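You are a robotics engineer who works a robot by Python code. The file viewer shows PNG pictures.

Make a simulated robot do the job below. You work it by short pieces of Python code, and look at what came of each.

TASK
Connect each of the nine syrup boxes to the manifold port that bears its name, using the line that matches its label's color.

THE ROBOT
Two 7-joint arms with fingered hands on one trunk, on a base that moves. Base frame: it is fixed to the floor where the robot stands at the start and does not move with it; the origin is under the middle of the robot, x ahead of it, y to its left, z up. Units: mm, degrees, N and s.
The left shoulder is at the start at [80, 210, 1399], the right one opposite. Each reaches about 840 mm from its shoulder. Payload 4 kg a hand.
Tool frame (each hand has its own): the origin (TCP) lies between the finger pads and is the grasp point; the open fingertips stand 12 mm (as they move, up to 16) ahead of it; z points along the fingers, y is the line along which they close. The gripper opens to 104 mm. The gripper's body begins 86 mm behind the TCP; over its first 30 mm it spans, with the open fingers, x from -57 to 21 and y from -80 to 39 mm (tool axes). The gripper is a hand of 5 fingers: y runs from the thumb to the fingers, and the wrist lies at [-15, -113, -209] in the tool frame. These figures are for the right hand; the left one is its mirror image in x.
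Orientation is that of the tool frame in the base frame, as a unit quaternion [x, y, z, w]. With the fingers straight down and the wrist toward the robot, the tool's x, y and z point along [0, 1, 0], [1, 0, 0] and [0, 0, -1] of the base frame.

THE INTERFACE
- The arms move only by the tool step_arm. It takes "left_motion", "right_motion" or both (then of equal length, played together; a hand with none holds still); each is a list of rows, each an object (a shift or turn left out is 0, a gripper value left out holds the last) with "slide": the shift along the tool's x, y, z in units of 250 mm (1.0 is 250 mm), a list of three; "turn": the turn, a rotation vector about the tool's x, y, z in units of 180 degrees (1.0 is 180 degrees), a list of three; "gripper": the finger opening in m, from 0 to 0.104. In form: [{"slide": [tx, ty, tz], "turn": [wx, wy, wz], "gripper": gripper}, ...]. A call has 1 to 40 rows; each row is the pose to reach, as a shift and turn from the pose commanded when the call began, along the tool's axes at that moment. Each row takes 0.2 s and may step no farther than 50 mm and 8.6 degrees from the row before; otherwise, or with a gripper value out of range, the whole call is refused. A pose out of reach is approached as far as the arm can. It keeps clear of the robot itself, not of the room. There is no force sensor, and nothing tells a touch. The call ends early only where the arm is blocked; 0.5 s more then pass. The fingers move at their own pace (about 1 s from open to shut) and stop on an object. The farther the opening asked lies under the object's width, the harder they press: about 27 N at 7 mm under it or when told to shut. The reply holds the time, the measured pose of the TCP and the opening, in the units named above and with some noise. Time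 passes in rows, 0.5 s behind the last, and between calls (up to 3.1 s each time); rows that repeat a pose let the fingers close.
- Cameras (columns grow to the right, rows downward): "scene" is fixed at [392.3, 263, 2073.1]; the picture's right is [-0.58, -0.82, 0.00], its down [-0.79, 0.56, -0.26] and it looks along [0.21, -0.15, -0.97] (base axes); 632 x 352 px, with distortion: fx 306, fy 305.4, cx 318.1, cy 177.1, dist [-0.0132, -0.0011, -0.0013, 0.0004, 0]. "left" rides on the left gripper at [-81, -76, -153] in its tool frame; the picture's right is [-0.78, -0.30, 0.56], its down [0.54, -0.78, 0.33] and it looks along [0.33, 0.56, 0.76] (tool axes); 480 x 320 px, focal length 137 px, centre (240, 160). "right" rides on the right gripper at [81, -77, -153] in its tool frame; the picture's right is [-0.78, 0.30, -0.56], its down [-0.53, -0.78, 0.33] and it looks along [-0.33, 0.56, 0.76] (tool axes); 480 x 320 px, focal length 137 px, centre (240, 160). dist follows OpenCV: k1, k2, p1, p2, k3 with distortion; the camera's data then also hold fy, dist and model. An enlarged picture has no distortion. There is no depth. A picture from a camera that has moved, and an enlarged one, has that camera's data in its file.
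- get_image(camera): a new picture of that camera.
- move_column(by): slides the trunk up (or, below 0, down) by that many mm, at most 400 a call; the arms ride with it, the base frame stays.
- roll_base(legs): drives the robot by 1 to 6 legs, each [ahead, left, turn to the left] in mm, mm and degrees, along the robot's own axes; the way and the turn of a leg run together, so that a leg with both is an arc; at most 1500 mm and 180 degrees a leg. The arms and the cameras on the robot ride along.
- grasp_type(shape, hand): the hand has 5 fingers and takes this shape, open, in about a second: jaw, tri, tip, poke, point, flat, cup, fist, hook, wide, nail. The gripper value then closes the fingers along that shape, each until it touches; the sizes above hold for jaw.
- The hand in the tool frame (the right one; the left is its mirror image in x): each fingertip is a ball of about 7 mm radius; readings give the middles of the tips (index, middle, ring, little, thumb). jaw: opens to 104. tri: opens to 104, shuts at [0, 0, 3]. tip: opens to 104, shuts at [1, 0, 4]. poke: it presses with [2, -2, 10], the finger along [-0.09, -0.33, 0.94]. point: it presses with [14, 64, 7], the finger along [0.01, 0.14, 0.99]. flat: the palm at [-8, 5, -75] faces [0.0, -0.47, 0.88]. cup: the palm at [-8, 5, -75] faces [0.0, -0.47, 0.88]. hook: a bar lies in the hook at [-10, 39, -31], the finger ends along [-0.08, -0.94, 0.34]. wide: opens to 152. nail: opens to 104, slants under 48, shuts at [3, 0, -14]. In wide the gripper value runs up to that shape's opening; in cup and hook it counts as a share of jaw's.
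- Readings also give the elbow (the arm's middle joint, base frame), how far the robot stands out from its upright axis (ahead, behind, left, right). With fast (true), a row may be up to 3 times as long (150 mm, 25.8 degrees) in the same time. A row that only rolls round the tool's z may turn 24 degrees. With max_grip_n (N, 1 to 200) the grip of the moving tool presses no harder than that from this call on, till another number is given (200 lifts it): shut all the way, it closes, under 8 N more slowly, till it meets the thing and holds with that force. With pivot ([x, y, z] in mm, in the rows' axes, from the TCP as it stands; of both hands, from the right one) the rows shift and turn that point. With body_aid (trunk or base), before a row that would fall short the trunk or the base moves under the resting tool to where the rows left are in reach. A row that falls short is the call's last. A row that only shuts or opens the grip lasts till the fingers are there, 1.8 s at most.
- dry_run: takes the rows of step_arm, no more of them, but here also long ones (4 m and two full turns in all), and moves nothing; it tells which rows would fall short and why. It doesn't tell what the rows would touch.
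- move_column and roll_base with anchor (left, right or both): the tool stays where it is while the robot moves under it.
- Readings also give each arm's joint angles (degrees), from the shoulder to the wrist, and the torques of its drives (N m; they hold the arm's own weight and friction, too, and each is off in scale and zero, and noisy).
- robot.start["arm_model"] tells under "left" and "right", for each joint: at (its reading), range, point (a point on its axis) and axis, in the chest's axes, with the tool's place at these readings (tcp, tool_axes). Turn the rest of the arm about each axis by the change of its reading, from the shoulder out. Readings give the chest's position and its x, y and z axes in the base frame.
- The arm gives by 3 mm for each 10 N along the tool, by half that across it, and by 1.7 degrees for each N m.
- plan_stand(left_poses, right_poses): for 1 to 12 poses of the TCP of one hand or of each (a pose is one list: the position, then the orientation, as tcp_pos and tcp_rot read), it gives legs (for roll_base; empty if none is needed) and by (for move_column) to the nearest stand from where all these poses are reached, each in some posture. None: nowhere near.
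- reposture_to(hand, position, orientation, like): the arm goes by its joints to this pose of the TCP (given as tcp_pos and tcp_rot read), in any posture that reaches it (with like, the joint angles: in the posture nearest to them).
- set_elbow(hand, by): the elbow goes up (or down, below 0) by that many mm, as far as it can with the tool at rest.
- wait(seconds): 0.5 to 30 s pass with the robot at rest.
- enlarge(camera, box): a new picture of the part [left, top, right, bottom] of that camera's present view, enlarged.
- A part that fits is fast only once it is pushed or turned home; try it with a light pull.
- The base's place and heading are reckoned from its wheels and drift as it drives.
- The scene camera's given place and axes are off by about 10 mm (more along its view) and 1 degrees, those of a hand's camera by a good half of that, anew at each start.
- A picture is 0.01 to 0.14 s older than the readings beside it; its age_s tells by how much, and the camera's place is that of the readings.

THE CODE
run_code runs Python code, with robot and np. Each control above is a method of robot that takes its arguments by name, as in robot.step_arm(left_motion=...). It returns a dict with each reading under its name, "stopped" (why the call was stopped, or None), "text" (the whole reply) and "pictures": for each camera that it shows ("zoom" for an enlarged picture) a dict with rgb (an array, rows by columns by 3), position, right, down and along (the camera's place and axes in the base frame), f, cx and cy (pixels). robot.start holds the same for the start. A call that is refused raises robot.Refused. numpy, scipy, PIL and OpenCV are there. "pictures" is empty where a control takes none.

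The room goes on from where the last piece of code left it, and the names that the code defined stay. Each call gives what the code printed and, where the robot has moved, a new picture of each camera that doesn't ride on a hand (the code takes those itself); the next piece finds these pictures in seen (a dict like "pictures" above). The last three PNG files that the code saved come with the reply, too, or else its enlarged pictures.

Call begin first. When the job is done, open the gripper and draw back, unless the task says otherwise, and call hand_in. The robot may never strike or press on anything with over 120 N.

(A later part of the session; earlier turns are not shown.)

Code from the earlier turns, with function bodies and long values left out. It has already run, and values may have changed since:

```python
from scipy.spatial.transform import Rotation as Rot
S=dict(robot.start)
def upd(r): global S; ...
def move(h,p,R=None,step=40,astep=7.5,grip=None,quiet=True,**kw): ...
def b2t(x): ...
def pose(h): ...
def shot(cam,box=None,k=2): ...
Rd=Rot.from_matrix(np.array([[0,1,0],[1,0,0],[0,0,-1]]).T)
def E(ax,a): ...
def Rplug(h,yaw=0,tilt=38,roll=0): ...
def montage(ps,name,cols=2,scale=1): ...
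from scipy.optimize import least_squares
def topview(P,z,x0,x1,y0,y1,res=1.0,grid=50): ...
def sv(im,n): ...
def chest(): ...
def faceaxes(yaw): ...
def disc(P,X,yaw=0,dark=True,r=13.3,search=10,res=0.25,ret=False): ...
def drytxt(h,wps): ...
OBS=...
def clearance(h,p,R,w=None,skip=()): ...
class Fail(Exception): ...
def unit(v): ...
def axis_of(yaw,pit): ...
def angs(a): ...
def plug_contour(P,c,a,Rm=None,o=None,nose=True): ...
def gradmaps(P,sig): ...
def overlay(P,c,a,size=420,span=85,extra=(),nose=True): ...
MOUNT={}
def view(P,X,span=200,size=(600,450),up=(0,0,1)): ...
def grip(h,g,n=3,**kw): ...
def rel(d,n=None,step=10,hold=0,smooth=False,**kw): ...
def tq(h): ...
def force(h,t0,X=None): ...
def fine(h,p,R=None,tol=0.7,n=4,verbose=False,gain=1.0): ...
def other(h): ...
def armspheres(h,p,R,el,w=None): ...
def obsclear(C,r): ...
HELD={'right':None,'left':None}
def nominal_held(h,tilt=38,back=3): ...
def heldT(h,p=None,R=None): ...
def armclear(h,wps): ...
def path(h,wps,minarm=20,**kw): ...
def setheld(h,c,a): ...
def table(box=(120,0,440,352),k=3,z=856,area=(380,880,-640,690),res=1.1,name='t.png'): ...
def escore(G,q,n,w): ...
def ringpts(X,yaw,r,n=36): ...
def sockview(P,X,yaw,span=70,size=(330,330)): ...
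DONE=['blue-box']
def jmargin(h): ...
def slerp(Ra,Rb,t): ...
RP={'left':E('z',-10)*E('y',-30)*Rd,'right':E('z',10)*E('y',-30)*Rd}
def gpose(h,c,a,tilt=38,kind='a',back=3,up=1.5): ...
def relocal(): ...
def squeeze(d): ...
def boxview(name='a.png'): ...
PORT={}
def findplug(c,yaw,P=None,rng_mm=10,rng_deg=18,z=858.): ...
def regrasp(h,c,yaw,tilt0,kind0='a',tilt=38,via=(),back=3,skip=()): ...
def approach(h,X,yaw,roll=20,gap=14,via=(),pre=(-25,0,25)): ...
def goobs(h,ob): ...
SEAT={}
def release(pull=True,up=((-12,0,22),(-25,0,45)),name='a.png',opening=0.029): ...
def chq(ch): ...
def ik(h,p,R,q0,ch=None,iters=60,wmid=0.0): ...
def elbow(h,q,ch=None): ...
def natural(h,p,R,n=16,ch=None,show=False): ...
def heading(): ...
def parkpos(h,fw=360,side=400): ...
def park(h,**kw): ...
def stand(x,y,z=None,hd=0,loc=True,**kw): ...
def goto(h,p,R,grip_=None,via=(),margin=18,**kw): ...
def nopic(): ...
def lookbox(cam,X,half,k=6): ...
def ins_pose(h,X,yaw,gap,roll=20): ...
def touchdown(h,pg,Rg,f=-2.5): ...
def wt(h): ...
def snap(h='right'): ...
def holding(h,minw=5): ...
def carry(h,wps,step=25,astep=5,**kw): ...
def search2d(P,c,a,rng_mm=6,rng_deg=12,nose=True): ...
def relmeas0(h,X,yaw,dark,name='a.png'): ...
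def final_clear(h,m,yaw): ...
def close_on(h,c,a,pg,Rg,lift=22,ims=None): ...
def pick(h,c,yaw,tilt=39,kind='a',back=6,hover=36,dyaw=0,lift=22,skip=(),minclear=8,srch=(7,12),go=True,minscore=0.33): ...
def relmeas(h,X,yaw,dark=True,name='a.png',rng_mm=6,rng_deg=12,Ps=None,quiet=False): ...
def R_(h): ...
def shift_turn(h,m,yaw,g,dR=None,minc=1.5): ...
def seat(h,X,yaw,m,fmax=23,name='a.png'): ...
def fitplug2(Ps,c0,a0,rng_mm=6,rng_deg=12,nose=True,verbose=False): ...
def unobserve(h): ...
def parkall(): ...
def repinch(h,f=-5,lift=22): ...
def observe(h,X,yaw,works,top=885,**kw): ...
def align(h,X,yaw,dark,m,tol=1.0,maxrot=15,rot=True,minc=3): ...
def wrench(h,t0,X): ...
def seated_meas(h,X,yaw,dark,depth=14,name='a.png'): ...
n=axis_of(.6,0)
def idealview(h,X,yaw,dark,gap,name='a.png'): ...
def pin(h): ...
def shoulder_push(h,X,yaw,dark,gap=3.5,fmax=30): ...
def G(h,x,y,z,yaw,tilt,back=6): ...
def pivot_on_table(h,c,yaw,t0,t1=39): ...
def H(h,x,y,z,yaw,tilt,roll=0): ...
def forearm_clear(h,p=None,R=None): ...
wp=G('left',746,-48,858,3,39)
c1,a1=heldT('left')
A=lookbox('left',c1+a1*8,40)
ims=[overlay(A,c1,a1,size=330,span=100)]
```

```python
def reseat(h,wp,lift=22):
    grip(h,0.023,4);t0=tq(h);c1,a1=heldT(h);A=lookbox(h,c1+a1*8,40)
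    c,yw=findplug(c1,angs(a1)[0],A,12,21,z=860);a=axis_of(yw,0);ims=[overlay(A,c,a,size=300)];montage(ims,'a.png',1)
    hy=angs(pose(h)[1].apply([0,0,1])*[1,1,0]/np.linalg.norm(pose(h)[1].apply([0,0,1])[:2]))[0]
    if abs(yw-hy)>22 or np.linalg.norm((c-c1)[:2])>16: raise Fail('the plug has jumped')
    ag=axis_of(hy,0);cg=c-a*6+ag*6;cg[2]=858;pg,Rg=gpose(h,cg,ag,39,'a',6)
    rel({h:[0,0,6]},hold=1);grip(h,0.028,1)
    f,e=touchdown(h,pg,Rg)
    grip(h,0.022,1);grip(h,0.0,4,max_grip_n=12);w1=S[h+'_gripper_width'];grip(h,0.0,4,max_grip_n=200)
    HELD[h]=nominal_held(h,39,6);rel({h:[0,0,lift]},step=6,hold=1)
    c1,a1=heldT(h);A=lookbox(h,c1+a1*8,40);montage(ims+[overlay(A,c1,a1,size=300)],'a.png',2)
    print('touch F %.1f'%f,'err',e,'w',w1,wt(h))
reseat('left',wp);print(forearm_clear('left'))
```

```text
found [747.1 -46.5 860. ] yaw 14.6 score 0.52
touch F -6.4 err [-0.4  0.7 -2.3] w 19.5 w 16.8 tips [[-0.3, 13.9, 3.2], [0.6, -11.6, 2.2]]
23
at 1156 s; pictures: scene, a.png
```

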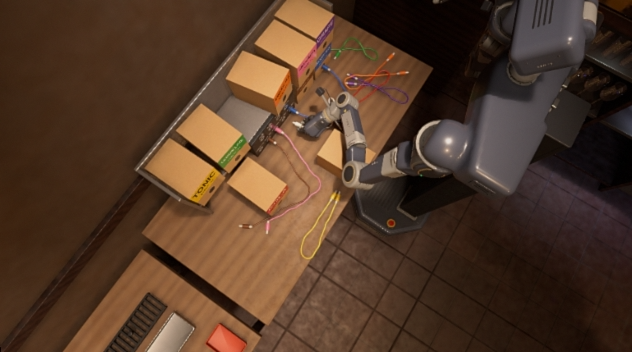

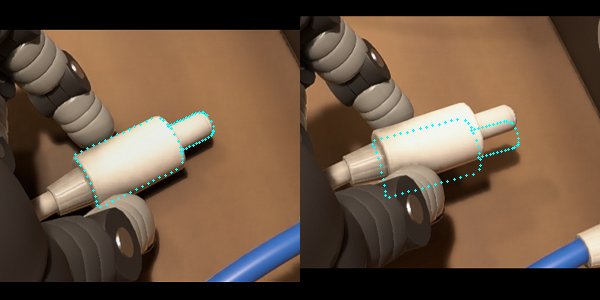

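```python
X=PORT['diet']
w1=ins_pose('left',X,.6,14,18);w2=ins_pose('left',X,.6,-14,18);print(clearance('left',*w1,14),clearance('left',*w2,14))
p,R=pose('left')
carry('left',[(p+[-3,8,14],slerp(R,w1[1],.7)),w1],step=10,minclear=4,minarm=8)
print(drytxt('left',[(w2[0]+[14,0,0],w2[1])]),forearm_clear('left'))
observe('right',X,.6,[w1,w2],dist=(200,420))
m=relmeas0('left',X,.6,False)
```

```text
(np.float64(20.5), 'table', 10) (np.float64(8.9), 'ginger', 20)
carried, w [16.9, 17.0] J [38, 30, -78, 76, -9, -74, 152]
every row is in reach 40
right at [ 750.2 -231.7  934.5] err [-0.5  1.3  0.7] ang 0.2 clear (np.float64(31.2), 'table', 1) J [33, 27, -57, 64, 98, -51, -132] elbow [ 370. -520. 1066.]
observer camera [ 615. -362.  953.]
ok  gap 10.2 left 8.9 up -1.1 | yaw 7.0 pitch -1.6 | disc [0.94, 0.77] plug [0.54, 0.39] res 0.2 held [-8.   3.4  9.1] w 17.0
at 1163 s; pictures: scene, a.png
```

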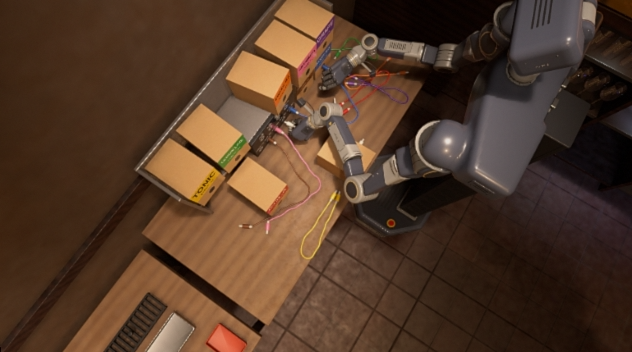

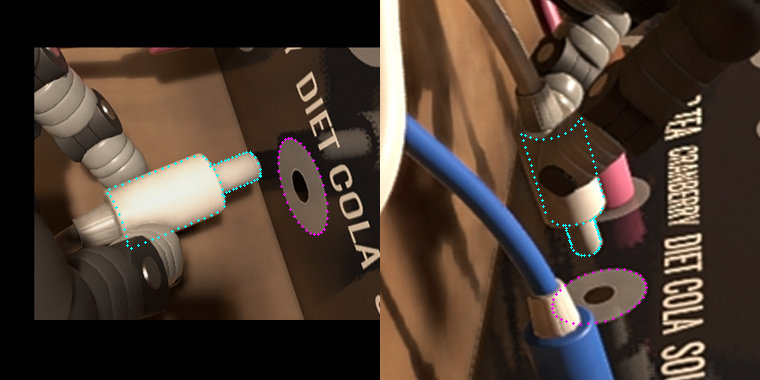

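```python
seat.__defaults__=(21,'a.png')
m=align('left',X,.6,False,m);print(forearm_clear('left'));seat('left',X,.6,m)
```

```text
ok  gap 7.7 left 0.2 up 1.7 | yaw -0.4 pitch 3.4 | disc [0.89, 0.67] plug [0.56, 0.37] res 0.1 held [-7.9  2.4  8.2] w 17.0
ok  gap 1.4 left 1.1 up -0.2 | yaw 2.0 pitch 13.3 | disc [0.8, 0.63] plug [0.52, 0.41] res 1.2 held [-6.   4.2 13.9] w 17.0
ok  gap 1.5 left 1.3 up -3.6 | yaw 0.6 pitch 14.4 | disc [0.82, 0.63] plug [0.51, 0.36] res 1.3 held [-6.7  9.7 15.1] w 17.6
ok  gap 5.7 left -0.1 up 1.2 | yaw 4.1 pitch 18.1 | disc [0.83, 0.64] plug [0.46, 0.38] res 0.2 held [-5.6  6.6 15. ] w 18.0
ok  gap 3.1 left -1.7 up -1.7 | yaw -2.0 pitch 19.5 | disc [0.79, 0.62] plug [0.44, 0.34] res 0.2 held [-5.1  8.3 16.6] w 17.1
ok  gap 2.2 left -0.9 up -3.1 | yaw -1.0 pitch 15.4 | disc [0.8, 0.64] plug [0.5, 0.35] res 1.0 held [-5.5  8.5 16.3] w 16.7
ok  gap 6.4 left -0.3 up 5.7 | yaw -0.0 pitch 12.2 | disc [0.78, 0.63] plug [0.53, 0.39] res 0.1 held [-5.3  3.8  8.6] w 16.7
37
push (N, depth) [(5, 0.2), (4, 4.1), (6, 4.6), (12, 5.6), (12, 9.4), (18, 9.9), (19, 10.7), (26, 13.2)] F [26.4 -2.1 -3.3] w 10.7
at 1183 s; pictures: scene, a.png
```

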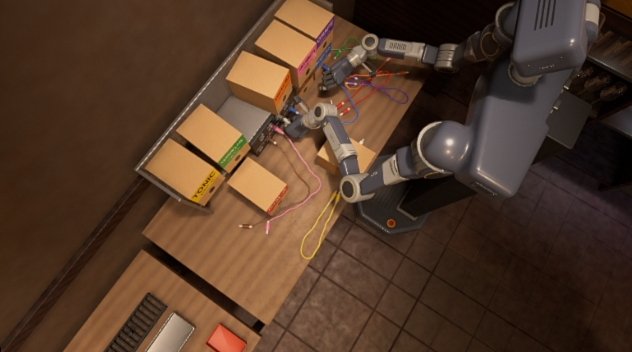

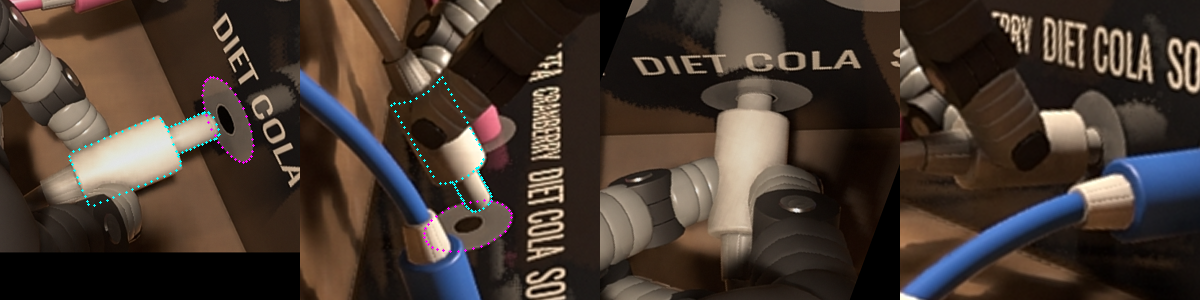

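```python
p,R=pose('left');print(clearance('left',p,R,14),'cam',p+R.apply(MOUNT['left'][0]),np.round(wrench('left',SEAT['t0'],X-[35,0,0]),2).tolist())
rel({'left':-n*11},step=3,hold=1);print(force('left',SEAT['t0']),wt('left'),pin('left')-X)
idealview('left',X,.6,False,5)
```

```text
(np.float64(15.2), 'lower', 0) cam [ 752.2  -45.6 1075.3] [27.33, -3.92, -3.46, 0.6, 0.22, 0.62]
[ 2.2 -0.3  3.2] w 10.4 tips [[-1.2, 12.1, 2.9], [1.0, -6.6, 1.3]] [-26.3  -3.3   3.6]
at 1184 s; pictures: scene, a.png
```

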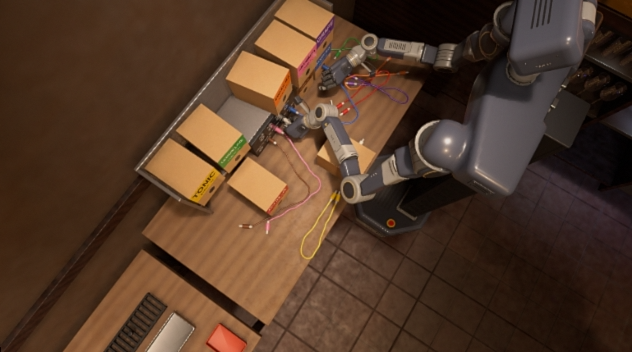

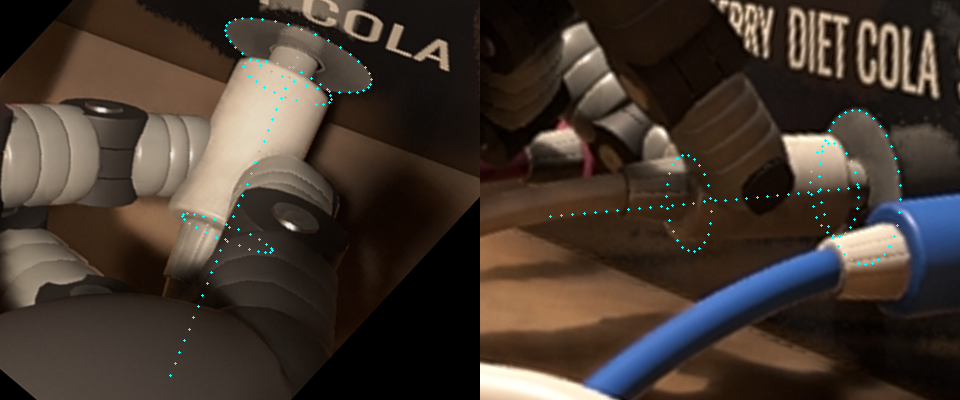

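```python
def regrip_push(h,X,yaw,gap=5,off=(0,0,0.5),fmax=24,back=22):
    n=axis_of(yaw,0)
    f=force(h,SEAT['t0'])@n
    if f>3: rel({h:-n*f*.5},hold=1)
    grip(h,0.026,4)
    tgt=X+np.array(off)-n*(gap+back);move(h,pose(h)[0]+tgt-pin(h),step=5);fine(h,pose(h)[0]+tgt-pin(h),tol=.9,n=3,gain=.7)
    ims=[sockview(lookbox(h,X-n*20,40),X-n*6,yaw,size=(300,300))]
    t1=tq(h);SEAT['t0']=t1;grip(h,0.0,4,max_grip_n=12);grip(h,0.0,3,max_grip_n=200);F=force(h,t1);print('closed',F,wt(h))
    Fl=F-n*(F@n)
    if np.linalg.norm(Fl)>2: rel({h:-Fl*.45},hold=1);print('nulled',force(h,t1))
    p0=pose(h)[0];log=[]
    for i in range(9):
        rel({h:n*2.7},hold=1);F=force(h,t1);d=(pose(h)[0]-p0)@n;log.append((int(round(F@n)),round(float(d),1)))
        if F@n>fmax or (F@n>14 and d>gap+1.5) or d>gap+7: break
    print('push (N, travel)',log,F,wt(h))
    ims.append(sockview(lookbox(h,X-n*20,40),X-n*6,yaw,size=(300,300)));ims.append(view(lookbox(other(h),X-n*20,40),X-n*20,70,(300,300)))
    montage(ims,'a.png',3);HELD[h]=nominal_held(h,39,6)
regrip_push('left',X,.6,5,off=(0,-1,0.5))
```

```text
closed [ 6.3 -3.2 -1.4] w 10.6 tips [[-1.6, 9.4, 4.2], [-0.1, -14.7, 2.1]]
nulled [-0.5 -0.3  1.6]
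push (N, travel) [(9, -0.4), (11, 1.9), (18, 1.1), (22, 3.3), (21, 7.1)] [21.4 -3.  -3.2] w 9.8 tips [[-1.6, 9.4, 4.2], [2.4, -14.0, 3.0]]
at 1196 s; pictures: scene, a.png
```

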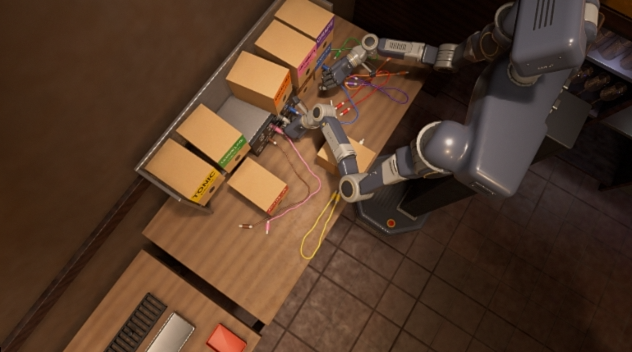

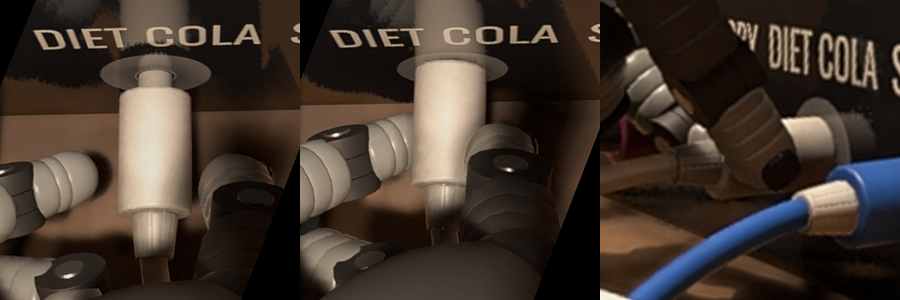

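```python
release(up=((-10,0,24),(-20,0,50)));DONE.append('white-port')
parkall()
SC=table(k=3)
```

```text
pull [21.2, -2.4, -8.1] moved -3.0
at 1212 s; pictures: scene, a.png, t.png
```

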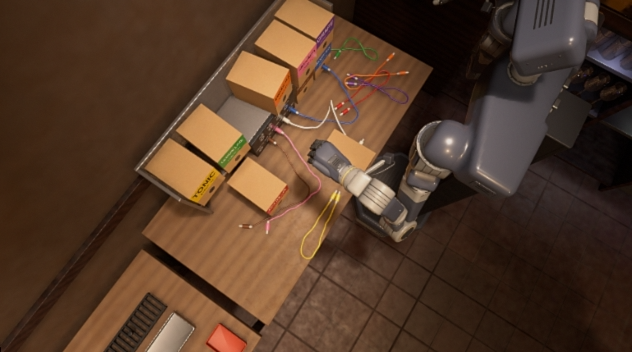

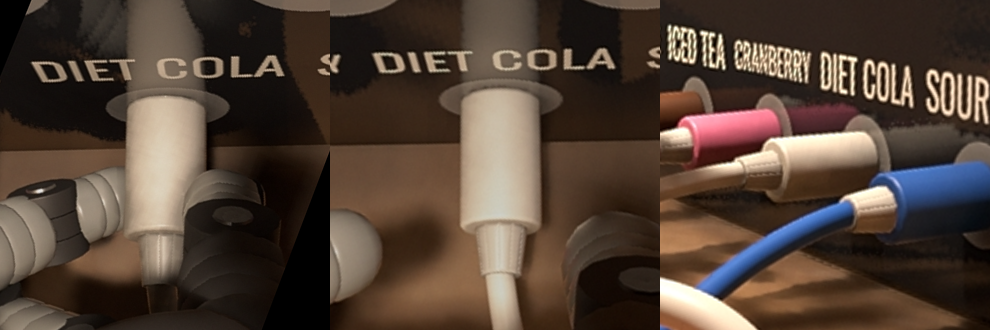

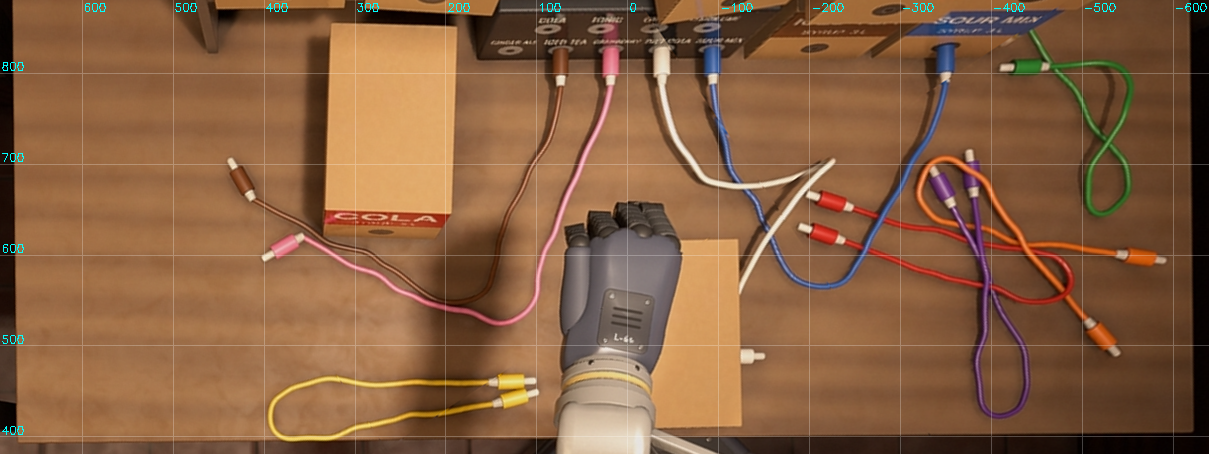

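```python
def search2d(P,c,a,rng_mm=6,rng_deg=12,nose=True,pen=0.0):
    k=P.f/((c-P.pos)@P.R.apply([0,0,1]));q,n,w=plug_contour(P,c,a,nose=nose);piv=P.proj(c+a*14)
    best=(0,0,0)
    for sg,dm,dd,st,sa in((.5,rng_mm,rng_deg,.6,3.),(.25,.8,3,.2,.75)):
        G=gradmaps(P,max(.8,sg*k));g=np.arange(-dm,dm+1e-6,st)*k;U,V=np.meshgrid(g+best[0],g+best[1]);O=np.c_[U.ravel(),V.ravel()]
        res=[]
        for th in best[2]+np.arange(-dd,dd+1e-6,sa):
            t=np.radians(th);Rm=np.array([[np.cos(t),-np.sin(t)],[np.sin(t),np.cos(t)]])
            s=escore(G,((q-piv)@Rm.T+piv)[None]+O[:,None],(n@Rm.T)[None],w)
            sp=s-pen*((O**2).sum(1)/k**2+(th/3.5)**2);i=sp.argmax();res.append((sp[i],O[i,0],O[i,1],th,s[i]))
        b=max(res);best=b[1:4]
    t=np.radians(best[2]);Rm=np.array([[np.cos(t),-np.sin(t)],[np.sin(t),np.cos(t)]])
    return [(P.proj(c+a*s_)-piv)@Rm.T+piv+best[:2] for s_ in(-10,14,28)],b[4]
def fitplug2(Ps,c0,a0,rng_mm=6,rng_deg=12,nose=True,pen=0.0):
    c,a=np.array(c0,float),unit(a0);y0=angs(a)
    for it in range(3):
        obs=[search2d(P,c,a,rng_mm if it==0 else 1.8,rng_deg if it==0 else 6,nose,pen) for P in Ps]
        def res(x):
            cc=c0+x[:3];aa=axis_of(y0[0]+x[3],y0[1]+x[4]);o=[]
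            for i,(P,(u,s)) in enumerate(zip(Ps,obs)):
                k=P.f/((cc-P.pos)@P.R.apply([0,0,1]));e=unit(u[2]-u[0]);dv=(P.proj(cc+aa*14)-u[1])/k
                d=unit(P.proj(cc+aa*28)-P.proj(cc-aa*10))
                o.append([dv@e/(.4 if i==0 else 2.2),(dv[0]*e[1]-dv[1]*e[0])/.4,np.degrees(d[0]*e[1]-d[1]*e[0])/.7])
            return np.r_[np.concatenate(o),x[:3]/5,x[3:]/8]
        r=least_squares(res,np.zeros(5));x=r.x;c=c0+x[:3];a=axis_of(y0[0]+x[3],y0[1]+x[4])
    return c,a,[round(float(o[1]),2) for o in obs],r.fun[:3*len(Ps)]
def relmeas(h,X,yaw,dark=True,name='a.png',rng_mm=6,rng_deg=12,Ps=None,quiet=False,pen=0.003):
    c0,a0=heldT(h);n,eu,ev=faceaxes(yaw);X=np.array(X,float);mid=(c0+a0*5+X)/2
    if Ps is None: Ps=[lookbox(h,mid,40),lookbox(other(h),mid,40)]
    sh=[];ds=[]
    for P in Ps:
        Y,s=disc(P,X,yaw,dark,search=10);d=unit(X-P.pos);dv=X-Y;dv=dv-d*(dv@d)
        P.pos0=P.pos0+dv;sh.append(dv);ds.append(round(float(s),2))
    c,a,s,e=fitplug2(Ps,c0+sh[0],a0,rng_mm,rng_deg,pen=pen)
    tip=c+a*28-X;an=angs(a);v=c-sh[0]-pin(h);offp=np.linalg.norm(v-a*(v@a))
    ok=min(ds)>0.48 and s[0]>0.3 and s[1]>0.27 and np.abs(e).max()<1.6 and offp<6
    out=dict(gap=-tip@n,lat=-tip@eu,up=tip[2],dyaw=an[0]-yaw,pitch=an[1],c=c,a=a,tip=tip,sh=sh,Ps=Ps,ok=ok)
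    if ok: setheld(h,c-sh[0],a)
    if not quiet: print('%s gap %.1f left %.1f up %.1f | yaw %.1f pitch %.1f |'%('ok ' if ok else 'BAD',out['gap'],out['lat'],out['up'],out['dyaw'],out['pitch']),'disc',ds,'plug',s,'res %.1f offpinch %.1f ahead %.1f'%(np.abs(e).max(),offp,v@a),'w',S[h+'_gripper_width'])
    if name or not ok: montage([overlay(P,c,a,size=340,extra=[ringpts(X,yaw,13.3)],span=100) for P in Ps],name or 'a.png',2)
    return out
def align(h,X,yaw,dark,m,tol=1.5,maxrot=15,rot=True,minc=3):
    n,eu,ev=faceaxes(yaw);R0=R_(h)
    for it in range(6):
        if not m['ok']: raise Fail('bad measurement')
        holding(h)
        if np.linalg.norm(m['tip'])>38: raise Fail('far off')
        ang=np.hypot(m['dyaw'],m['pitch']);g=-m['tip']@m['a'];off=m['tip']+m['a']*g;lat=np.linalg.norm(off)
        if rot and ang>3.5 and it<2:
            done=False
            for fy,fp in((1,1),(1,.6),(1,.3),(1,0),(.5,0)):
                dR=Rot.from_rotvec(-eu*np.radians(m['pitch']*fp))*E('z',-m['dyaw']*fy)
                if np.degrees((dR*R_(h)*R0.inv()).magnitude())>maxrot: continue
                if np.degrees(dR.magnitude())<2: break
                if shift_turn(h,m,yaw,7,dR,minc) is None: done=True;break
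            if done:
                m=relmeas(h,X,yaw,dark,name=None,rng_deg=15,rng_mm=5,pen=.003)
                if np.hypot(m['dyaw'],m['pitch'])>.6*ang: rot=False
                continue
            rot=False
        if 2<g<7.5 and lat<tol+0.1*it: return m
        if g>9 or lat>3.5:
            cl=shift_turn(h,m,yaw,5.5,minc=0)
            if cl is not None: raise Fail('too tight %s'%(cl,))
        else: rel({h:-off*0.75+m['a']*(g-5)},step=3,hold=1)
        m=relmeas(h,X,yaw,dark,name=None,rng_mm=4,rng_deg=9,pen=.006)
    raise Fail('no convergence')
stand(190,-290,1340,0)
c,yw=findplug([598,-565],-95)
goto('left',[590,-520,1010],Rplug('left',yw,39),0.034)
pick('left',c,yw,srch=(6,8))
```

```text
drift [-4.23, -0.05, 0.25] n 463 med 0.58
chest [ 192.7 -289.6 1342.8] heading -0.4
found [ 597.8 -560.7  858. ] yaw -98.5 score 0.56
  (reposture: left hand would fall short: row 1 (row 1: the arm would meet the robot's body; short by 53 )
left at [ 589.7 -519.6 1012.5] J [-7, 32, -64, 88, 5, -56, 84] elbow [ 429.  -80. 1084.]
plug [ 598.  -558.5  860. ] yaw -97.1 score 0.57
touch F -5.4 err [ 1.8 -1.1 -1.1] w 20.0 w 16.9 tips [[-2.1, 12.1, 2.5], [-2.0, -13.6, 1.5]]
at 1231 s; pictures: scene, a.png
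```

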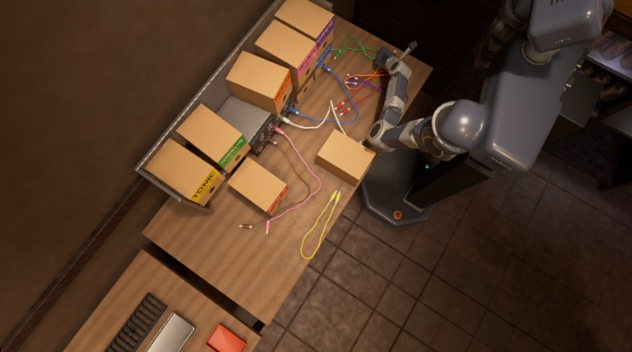

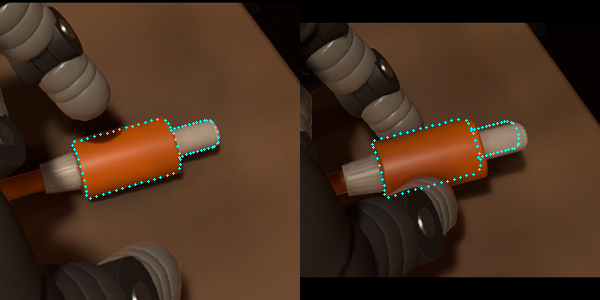

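```python
goto('right',[520,-760,1080],E('z',45)*E('y',-20)*Rd)
def watch(h,X,span=480,size=(560,450)): return view(lookbox(h,X,120,2),X,span,size)
carry('left',[H('left',615,-535,950,-92,48),H('left',660,-480,1060,-75,68)],step=15)
v1=watch('right',[620,-400,920])
carry('left',[H('left',700,-430,1200,-60,88)],step=15)
v2=watch('right',[620,-400,950]);montage([v1,v2],'a.png',2)
```

```text
carried, w [15.6, 13.2] J [-6, 15, -49, 91, -26, -35, 115]
carried, w [12.8] J [-10, 18, -42, 102, -43, -42, 138]
at 1242 s; pictures: scene, a.png
```

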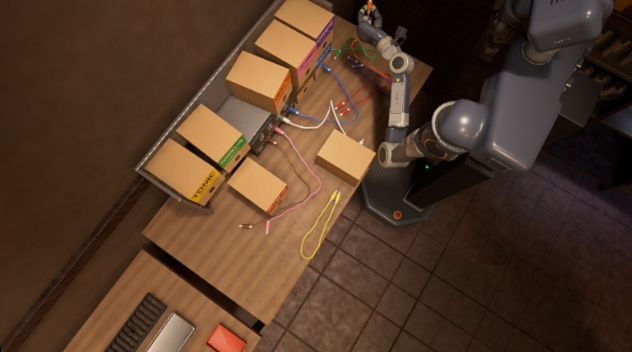

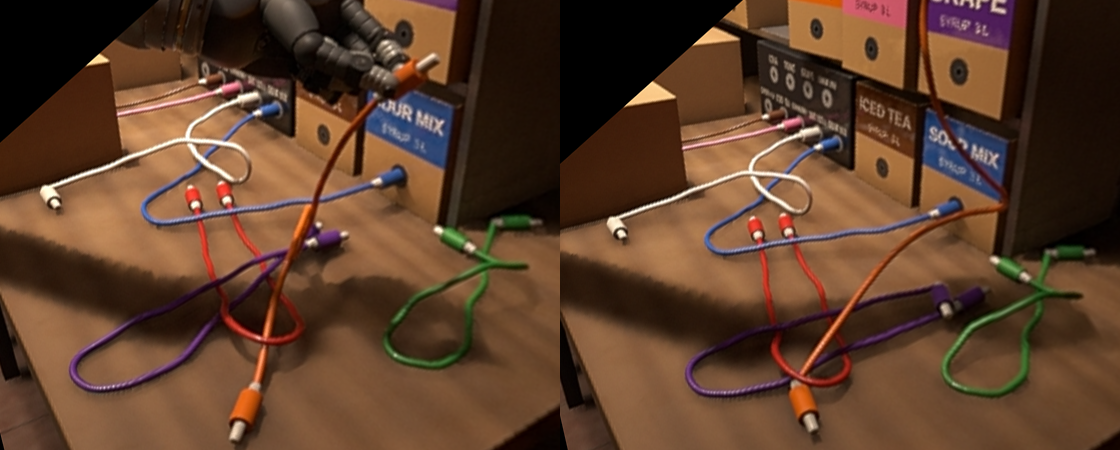

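```python
carry('left',[H('left',680,-440,1330,-58,100)],step=12)
v1=watch('right',[620,-420,950])
carry('left',[H('left',680,-430,1480,-55,110)],step=12)
v2=watch('right',[620,-420,950]);montage([v1,v2],'a.png',2);print(wt('left'))
```

```text
carried, w [15.1] J [-20, 30, -39, 107, -45, -55, 144]
carried, w [15.8] J [-26, 52, -33, 106, -39, -66, 140]
w 15.8 tips [[-1.1, 11.2, 2.3], [-3.9, -13.5, 3.4]]
at 1248 s; pictures: scene, a.png
```

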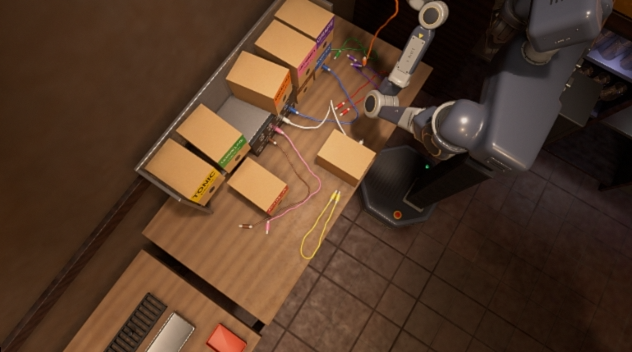

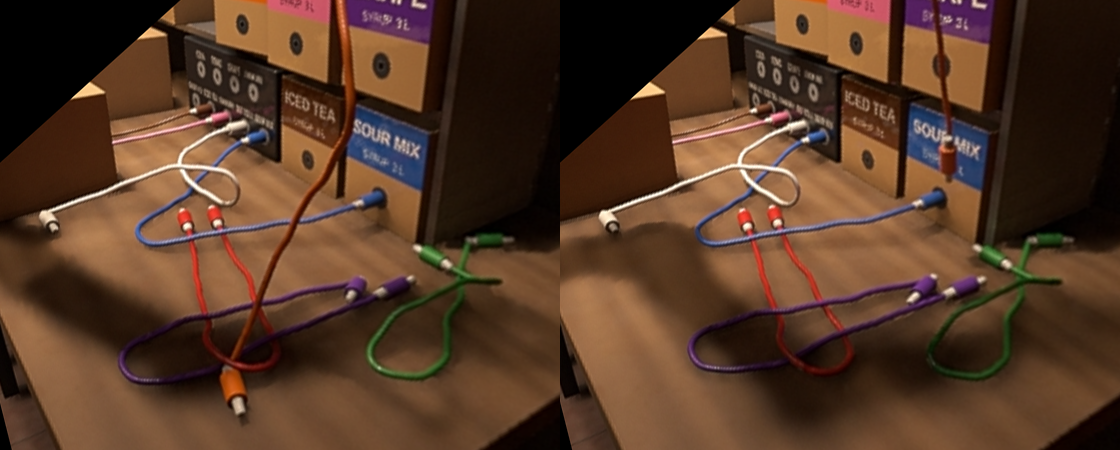

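```python
import inspect
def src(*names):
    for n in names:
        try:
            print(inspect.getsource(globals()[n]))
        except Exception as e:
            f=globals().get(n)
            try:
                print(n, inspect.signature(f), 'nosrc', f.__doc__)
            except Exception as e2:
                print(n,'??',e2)
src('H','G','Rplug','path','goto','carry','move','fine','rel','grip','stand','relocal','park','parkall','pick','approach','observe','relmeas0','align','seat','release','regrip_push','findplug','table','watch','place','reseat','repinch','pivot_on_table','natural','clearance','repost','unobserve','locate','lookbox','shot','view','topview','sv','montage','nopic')
print(pose('left'),pose('right'))
print(OBS)
table((160,30,476,276),4,None,None) if False else None
```

```text
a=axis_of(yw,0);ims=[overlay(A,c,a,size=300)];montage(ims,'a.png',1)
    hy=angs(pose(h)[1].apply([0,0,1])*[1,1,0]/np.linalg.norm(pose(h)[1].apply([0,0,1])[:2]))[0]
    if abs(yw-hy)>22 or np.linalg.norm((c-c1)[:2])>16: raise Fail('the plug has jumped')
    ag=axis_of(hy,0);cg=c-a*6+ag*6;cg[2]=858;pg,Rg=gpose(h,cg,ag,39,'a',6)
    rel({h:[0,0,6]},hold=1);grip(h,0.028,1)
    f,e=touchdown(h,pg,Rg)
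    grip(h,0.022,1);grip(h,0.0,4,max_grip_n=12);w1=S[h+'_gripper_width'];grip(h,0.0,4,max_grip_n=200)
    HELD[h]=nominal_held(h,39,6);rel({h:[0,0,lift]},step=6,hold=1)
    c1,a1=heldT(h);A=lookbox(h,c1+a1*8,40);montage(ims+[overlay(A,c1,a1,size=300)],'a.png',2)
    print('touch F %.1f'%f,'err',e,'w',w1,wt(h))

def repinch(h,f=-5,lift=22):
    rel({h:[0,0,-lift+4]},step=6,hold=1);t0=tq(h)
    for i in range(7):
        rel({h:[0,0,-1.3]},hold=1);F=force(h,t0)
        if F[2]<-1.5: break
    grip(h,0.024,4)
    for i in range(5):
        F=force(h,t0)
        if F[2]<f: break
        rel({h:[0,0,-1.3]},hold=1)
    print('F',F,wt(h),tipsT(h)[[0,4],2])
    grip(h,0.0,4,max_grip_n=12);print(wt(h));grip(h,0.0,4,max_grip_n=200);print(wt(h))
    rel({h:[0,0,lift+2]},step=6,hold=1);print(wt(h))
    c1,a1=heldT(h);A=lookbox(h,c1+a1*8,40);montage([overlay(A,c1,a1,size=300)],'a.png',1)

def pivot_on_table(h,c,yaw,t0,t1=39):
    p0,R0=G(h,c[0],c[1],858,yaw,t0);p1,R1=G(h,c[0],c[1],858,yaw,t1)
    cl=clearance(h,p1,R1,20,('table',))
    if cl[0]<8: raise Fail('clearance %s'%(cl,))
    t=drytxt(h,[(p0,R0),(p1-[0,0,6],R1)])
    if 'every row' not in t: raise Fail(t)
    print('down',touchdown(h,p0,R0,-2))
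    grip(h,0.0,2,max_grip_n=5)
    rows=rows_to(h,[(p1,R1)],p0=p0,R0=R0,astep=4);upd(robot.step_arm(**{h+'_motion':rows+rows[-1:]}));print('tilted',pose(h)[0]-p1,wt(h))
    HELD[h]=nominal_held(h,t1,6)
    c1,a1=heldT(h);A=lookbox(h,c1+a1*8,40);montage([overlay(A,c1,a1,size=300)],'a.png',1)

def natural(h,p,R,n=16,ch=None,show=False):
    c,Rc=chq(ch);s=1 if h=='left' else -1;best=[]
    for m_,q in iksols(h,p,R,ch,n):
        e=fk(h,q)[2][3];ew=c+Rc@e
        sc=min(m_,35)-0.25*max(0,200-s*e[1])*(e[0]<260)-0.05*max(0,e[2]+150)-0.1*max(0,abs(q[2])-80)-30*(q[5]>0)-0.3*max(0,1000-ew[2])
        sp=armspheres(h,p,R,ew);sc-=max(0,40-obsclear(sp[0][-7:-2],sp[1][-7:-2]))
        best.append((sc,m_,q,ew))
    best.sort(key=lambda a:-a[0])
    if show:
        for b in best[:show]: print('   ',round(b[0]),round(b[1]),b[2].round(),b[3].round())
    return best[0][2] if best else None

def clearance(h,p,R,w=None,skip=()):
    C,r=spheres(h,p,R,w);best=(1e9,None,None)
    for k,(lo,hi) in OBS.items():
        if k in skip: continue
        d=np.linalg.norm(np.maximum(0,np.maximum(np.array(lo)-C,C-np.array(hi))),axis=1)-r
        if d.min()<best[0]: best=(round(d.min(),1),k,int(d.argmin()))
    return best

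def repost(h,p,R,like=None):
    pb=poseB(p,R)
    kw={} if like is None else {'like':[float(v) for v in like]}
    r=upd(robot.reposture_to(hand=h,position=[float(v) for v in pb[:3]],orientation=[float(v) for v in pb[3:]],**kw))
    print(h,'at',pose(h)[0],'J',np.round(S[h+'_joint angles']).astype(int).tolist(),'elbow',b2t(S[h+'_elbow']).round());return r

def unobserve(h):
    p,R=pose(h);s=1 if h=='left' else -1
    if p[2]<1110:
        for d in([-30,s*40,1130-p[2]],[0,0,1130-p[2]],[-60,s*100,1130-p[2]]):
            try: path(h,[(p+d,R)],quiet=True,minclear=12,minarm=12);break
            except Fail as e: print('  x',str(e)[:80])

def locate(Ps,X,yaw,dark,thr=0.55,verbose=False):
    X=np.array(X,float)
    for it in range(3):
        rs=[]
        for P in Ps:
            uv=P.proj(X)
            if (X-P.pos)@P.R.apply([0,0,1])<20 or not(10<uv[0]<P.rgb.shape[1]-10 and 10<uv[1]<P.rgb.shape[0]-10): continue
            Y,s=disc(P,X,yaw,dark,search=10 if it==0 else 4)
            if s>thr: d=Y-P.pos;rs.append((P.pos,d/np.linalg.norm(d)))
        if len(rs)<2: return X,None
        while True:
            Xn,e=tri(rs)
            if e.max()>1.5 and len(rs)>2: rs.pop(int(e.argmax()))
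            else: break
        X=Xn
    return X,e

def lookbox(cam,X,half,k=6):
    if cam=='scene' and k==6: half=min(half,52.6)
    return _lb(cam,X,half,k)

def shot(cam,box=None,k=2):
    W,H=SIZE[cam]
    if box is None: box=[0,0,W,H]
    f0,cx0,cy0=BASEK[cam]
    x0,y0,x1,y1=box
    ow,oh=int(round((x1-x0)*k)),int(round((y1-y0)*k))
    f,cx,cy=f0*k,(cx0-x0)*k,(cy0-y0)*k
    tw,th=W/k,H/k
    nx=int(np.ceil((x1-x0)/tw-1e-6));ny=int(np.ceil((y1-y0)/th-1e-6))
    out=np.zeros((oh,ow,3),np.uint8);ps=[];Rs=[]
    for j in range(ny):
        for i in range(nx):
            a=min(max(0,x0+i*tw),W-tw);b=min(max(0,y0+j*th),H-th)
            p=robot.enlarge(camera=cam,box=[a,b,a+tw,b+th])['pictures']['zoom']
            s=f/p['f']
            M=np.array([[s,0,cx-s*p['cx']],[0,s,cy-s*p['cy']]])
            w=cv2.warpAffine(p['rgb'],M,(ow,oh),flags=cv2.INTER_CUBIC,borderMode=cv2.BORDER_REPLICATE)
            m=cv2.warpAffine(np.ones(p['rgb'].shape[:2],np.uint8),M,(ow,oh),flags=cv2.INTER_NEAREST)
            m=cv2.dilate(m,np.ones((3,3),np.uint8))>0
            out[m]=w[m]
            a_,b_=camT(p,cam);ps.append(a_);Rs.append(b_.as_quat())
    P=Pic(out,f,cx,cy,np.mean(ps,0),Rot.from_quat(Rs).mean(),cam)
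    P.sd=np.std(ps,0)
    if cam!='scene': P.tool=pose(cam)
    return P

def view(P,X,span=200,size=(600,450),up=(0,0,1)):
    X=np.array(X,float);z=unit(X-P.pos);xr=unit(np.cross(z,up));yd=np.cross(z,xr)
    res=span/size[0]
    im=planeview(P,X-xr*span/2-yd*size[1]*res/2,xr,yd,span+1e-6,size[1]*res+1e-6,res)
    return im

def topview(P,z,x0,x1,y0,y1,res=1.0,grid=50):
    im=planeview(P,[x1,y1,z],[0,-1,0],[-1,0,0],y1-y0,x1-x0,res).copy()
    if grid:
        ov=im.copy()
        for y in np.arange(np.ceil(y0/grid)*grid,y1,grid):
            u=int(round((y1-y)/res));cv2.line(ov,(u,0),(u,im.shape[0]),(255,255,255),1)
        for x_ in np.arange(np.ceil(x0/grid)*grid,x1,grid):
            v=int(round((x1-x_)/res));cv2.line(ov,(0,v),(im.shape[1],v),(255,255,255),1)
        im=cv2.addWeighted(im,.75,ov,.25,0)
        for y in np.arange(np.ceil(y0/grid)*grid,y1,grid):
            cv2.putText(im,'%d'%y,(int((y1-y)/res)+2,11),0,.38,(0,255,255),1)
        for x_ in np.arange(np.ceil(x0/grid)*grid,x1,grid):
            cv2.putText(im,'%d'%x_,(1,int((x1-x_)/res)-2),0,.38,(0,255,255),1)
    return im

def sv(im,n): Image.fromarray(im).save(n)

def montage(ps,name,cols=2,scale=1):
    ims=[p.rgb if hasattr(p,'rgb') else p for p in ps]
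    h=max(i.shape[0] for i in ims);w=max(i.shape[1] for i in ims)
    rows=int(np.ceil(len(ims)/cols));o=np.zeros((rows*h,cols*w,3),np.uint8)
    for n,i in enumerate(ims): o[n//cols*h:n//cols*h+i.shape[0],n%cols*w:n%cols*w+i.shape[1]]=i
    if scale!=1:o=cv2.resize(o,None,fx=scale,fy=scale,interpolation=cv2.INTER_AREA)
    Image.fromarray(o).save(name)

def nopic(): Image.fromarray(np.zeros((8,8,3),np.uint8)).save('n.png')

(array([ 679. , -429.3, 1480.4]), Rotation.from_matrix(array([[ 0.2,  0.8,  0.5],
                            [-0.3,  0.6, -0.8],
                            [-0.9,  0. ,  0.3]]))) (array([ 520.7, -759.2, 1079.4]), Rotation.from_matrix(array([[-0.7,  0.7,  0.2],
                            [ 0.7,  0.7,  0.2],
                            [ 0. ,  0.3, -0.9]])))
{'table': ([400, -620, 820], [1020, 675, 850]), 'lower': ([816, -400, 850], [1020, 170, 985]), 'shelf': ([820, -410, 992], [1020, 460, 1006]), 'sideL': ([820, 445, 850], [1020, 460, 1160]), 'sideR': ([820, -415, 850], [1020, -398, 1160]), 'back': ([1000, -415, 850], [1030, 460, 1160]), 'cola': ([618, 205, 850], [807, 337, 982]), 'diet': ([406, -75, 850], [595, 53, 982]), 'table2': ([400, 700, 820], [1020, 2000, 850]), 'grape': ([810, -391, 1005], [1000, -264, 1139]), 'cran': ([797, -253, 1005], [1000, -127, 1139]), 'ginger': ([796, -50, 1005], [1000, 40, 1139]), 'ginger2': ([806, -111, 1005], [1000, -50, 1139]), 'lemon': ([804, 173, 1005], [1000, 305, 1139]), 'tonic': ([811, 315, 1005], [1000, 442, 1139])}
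at 1248 s; pictures: none, as the robot has not moved
```

```python
P=shot('scene',[120,0,500,352],3);sv(P.rgb,'s.png');sv(topview(P,856,380,880,-640,690,1.1,100),'t.png')
print(S['left_gripper_width'],S['left_joint angles'],S['right_joint angles'],chest())
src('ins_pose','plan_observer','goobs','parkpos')
```

```text
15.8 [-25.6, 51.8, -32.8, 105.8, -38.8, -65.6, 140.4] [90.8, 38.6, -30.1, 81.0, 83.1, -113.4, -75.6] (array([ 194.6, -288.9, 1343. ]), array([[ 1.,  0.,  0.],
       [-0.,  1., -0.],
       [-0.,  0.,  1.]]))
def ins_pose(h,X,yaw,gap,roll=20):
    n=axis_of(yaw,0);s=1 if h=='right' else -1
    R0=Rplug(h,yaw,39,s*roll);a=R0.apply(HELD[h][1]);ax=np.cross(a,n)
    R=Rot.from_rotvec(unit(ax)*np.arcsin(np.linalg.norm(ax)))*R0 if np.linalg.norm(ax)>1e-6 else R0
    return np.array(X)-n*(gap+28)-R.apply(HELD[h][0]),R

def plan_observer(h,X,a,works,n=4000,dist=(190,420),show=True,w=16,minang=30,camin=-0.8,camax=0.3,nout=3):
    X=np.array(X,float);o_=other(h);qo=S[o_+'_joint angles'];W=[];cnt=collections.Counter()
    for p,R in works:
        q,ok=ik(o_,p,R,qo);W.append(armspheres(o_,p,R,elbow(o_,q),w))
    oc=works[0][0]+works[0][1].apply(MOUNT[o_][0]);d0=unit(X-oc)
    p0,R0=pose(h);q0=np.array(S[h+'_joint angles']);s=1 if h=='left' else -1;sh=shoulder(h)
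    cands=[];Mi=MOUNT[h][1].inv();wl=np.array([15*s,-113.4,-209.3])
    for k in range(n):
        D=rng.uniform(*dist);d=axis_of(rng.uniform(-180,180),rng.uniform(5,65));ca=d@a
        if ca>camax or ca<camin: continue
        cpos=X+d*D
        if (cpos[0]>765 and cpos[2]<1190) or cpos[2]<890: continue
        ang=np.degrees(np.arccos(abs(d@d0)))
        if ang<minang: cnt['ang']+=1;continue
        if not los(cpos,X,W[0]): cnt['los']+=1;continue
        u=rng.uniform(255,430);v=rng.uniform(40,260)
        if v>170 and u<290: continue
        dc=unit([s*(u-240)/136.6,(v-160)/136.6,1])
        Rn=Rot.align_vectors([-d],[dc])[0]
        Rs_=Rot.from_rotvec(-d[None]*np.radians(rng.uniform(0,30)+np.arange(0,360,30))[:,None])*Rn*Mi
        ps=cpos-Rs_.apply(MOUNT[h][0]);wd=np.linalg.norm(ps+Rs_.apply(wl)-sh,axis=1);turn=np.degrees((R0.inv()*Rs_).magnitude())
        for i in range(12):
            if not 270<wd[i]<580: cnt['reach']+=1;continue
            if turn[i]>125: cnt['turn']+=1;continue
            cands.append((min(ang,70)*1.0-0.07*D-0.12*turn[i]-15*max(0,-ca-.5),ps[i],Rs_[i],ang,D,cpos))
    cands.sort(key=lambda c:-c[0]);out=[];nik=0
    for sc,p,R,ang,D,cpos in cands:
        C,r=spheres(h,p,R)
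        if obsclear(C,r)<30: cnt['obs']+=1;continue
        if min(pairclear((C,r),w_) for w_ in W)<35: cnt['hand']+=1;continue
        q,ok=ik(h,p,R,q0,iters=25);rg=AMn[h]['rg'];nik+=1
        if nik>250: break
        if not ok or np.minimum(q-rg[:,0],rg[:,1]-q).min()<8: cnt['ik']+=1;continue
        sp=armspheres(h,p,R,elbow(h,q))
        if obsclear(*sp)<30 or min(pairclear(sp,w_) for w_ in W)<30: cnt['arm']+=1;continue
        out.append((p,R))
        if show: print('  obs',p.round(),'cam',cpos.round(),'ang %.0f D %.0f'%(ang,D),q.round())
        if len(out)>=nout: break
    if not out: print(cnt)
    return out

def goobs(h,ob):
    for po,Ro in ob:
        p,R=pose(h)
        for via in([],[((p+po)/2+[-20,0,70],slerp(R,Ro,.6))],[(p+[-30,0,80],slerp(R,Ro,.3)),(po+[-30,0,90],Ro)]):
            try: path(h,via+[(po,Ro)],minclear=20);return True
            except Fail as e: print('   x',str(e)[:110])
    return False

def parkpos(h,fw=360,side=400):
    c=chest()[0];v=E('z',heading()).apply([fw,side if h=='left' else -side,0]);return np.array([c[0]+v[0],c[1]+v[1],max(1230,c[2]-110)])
at 1256 s; pictures: s.png, t.png
```

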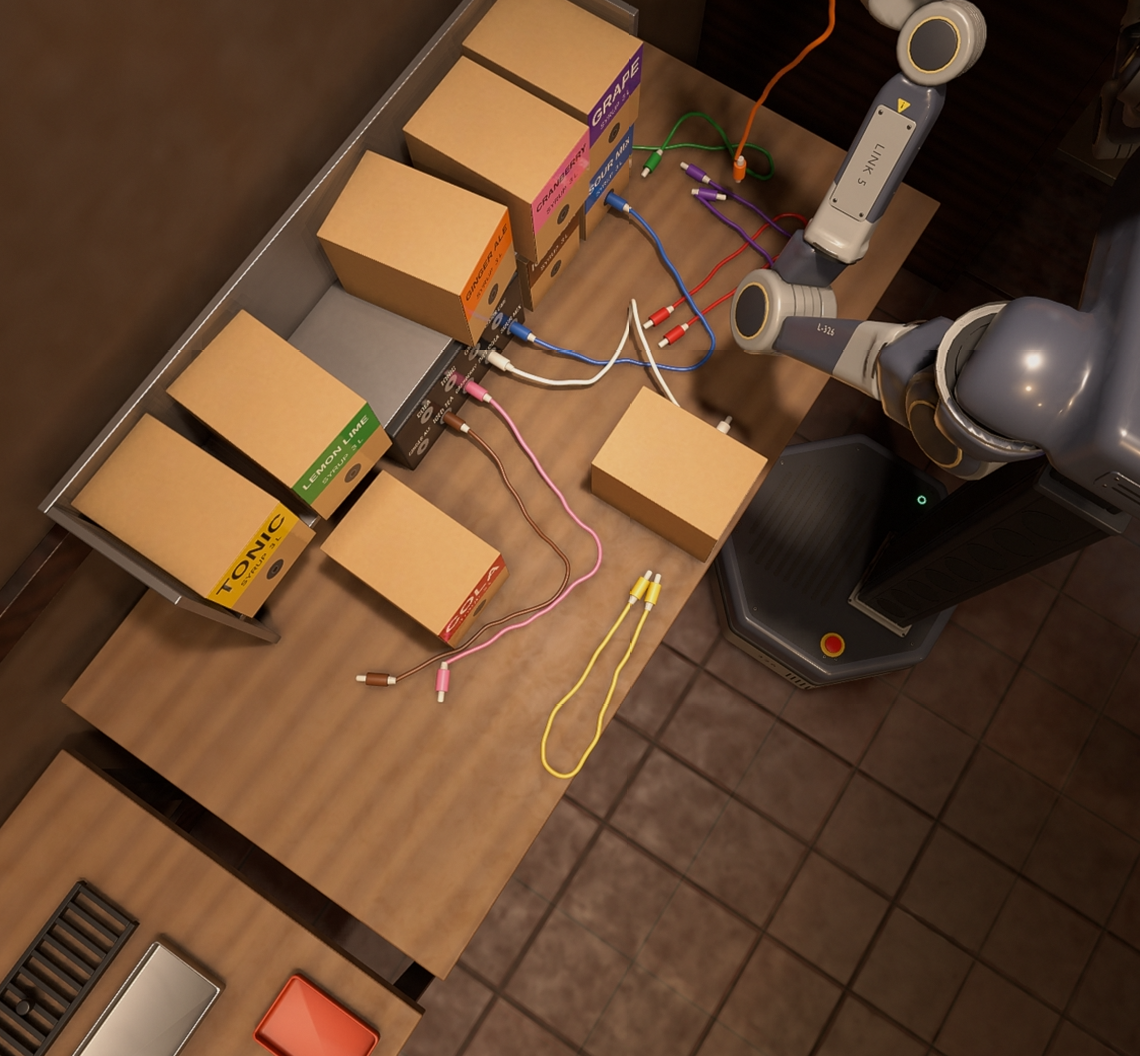

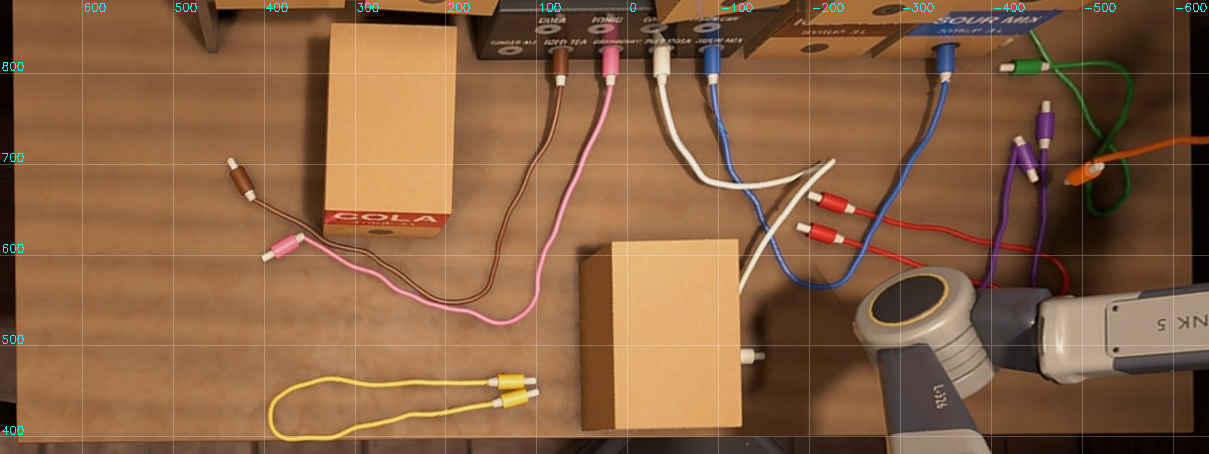

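```python
upd(robot.move_column(by=125.));print(pose('left')[0],pose('right')[0])
path('left',[H('left',600,-330,1610,-50,110)],step=15,astep=3,quiet=True);print(holding('left'))
goto('right',parkpos('right',fw=300,side=400),RP['right'])
print(S['right_joint angles'],S['left_joint angles'])
P=shot('scene',[120,0,500,352],2);sv(P.rgb,'s.png')
```

```text
[ 680.  -430.1 1601.8] [ 519.6 -760.1 1200.3]
15.4
Traceback (most recent call last):
  File "code139", line 3, in <module>
    goto('right',parkpos('right',fw=300,side=400),RP['right'])
    ~~~~^^^^^^^^^^^^^^^^^^^^^^^^^^^^^^^^^^^^^^^^^^^^^^^^^^^^^^
  File "code81", line 35, in goto
    if q is not None and np.abs(q-np.array(S[h+'_joint angles'])).max()>25 and clearance(h,p,R)[0]>45: repost(h,p,R,q)
                                                                                                       ~~~~~~^^^^^^^^^
  File "code24", line 7, in repost
    r=upd(robot.reposture_to(hand=h,position=[float(v) for v in pb[:3]],orientation=[float(v) for v in pb[3:]],**kw))
          ~~~~~~~~~~~~~~~~~~^^^^^^^^^^^^^^^^^^^^^^^^^^^^^^^^^^^^^^^^^^^^^^^^^^^^^^^^^^^^^^^^^^^^^^^^^^^^^^^^^^^^^^^^
Refused: it found no way there; nothing moved
at 1268 s; pictures: scene
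```

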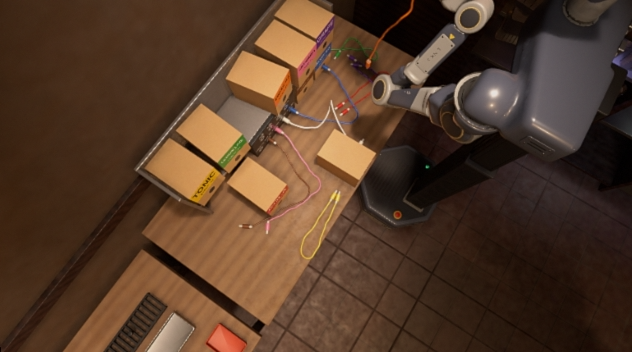

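```python
print(pose('right')[0],S['right_joint angles'],b2t(S['right_elbow']),jmargin('right'))
print(pose('left')[0],S['left_joint angles'],b2t(S['left_elbow']),chest()[0])
sv(watch('right',[600,-330,1200],900,(600,700)),'a.png')
```

```text
[ 493.5 -689.4 1356.4] [97.0, 32.3, -14.8, 124.8, 87.7, -105.7, -25.7] [ 248.1 -640.4 1202.1] 9.299999999999997
[ 600.4 -328.7 1609.5] [-25.6, 48.0, -33.6, 129.8, -41.7, -84.5, 126.3] [ 471.8 -159.6 1252.7] [ 194.  -286.8 1464.8]
at 1269 s; pictures: a.png
```

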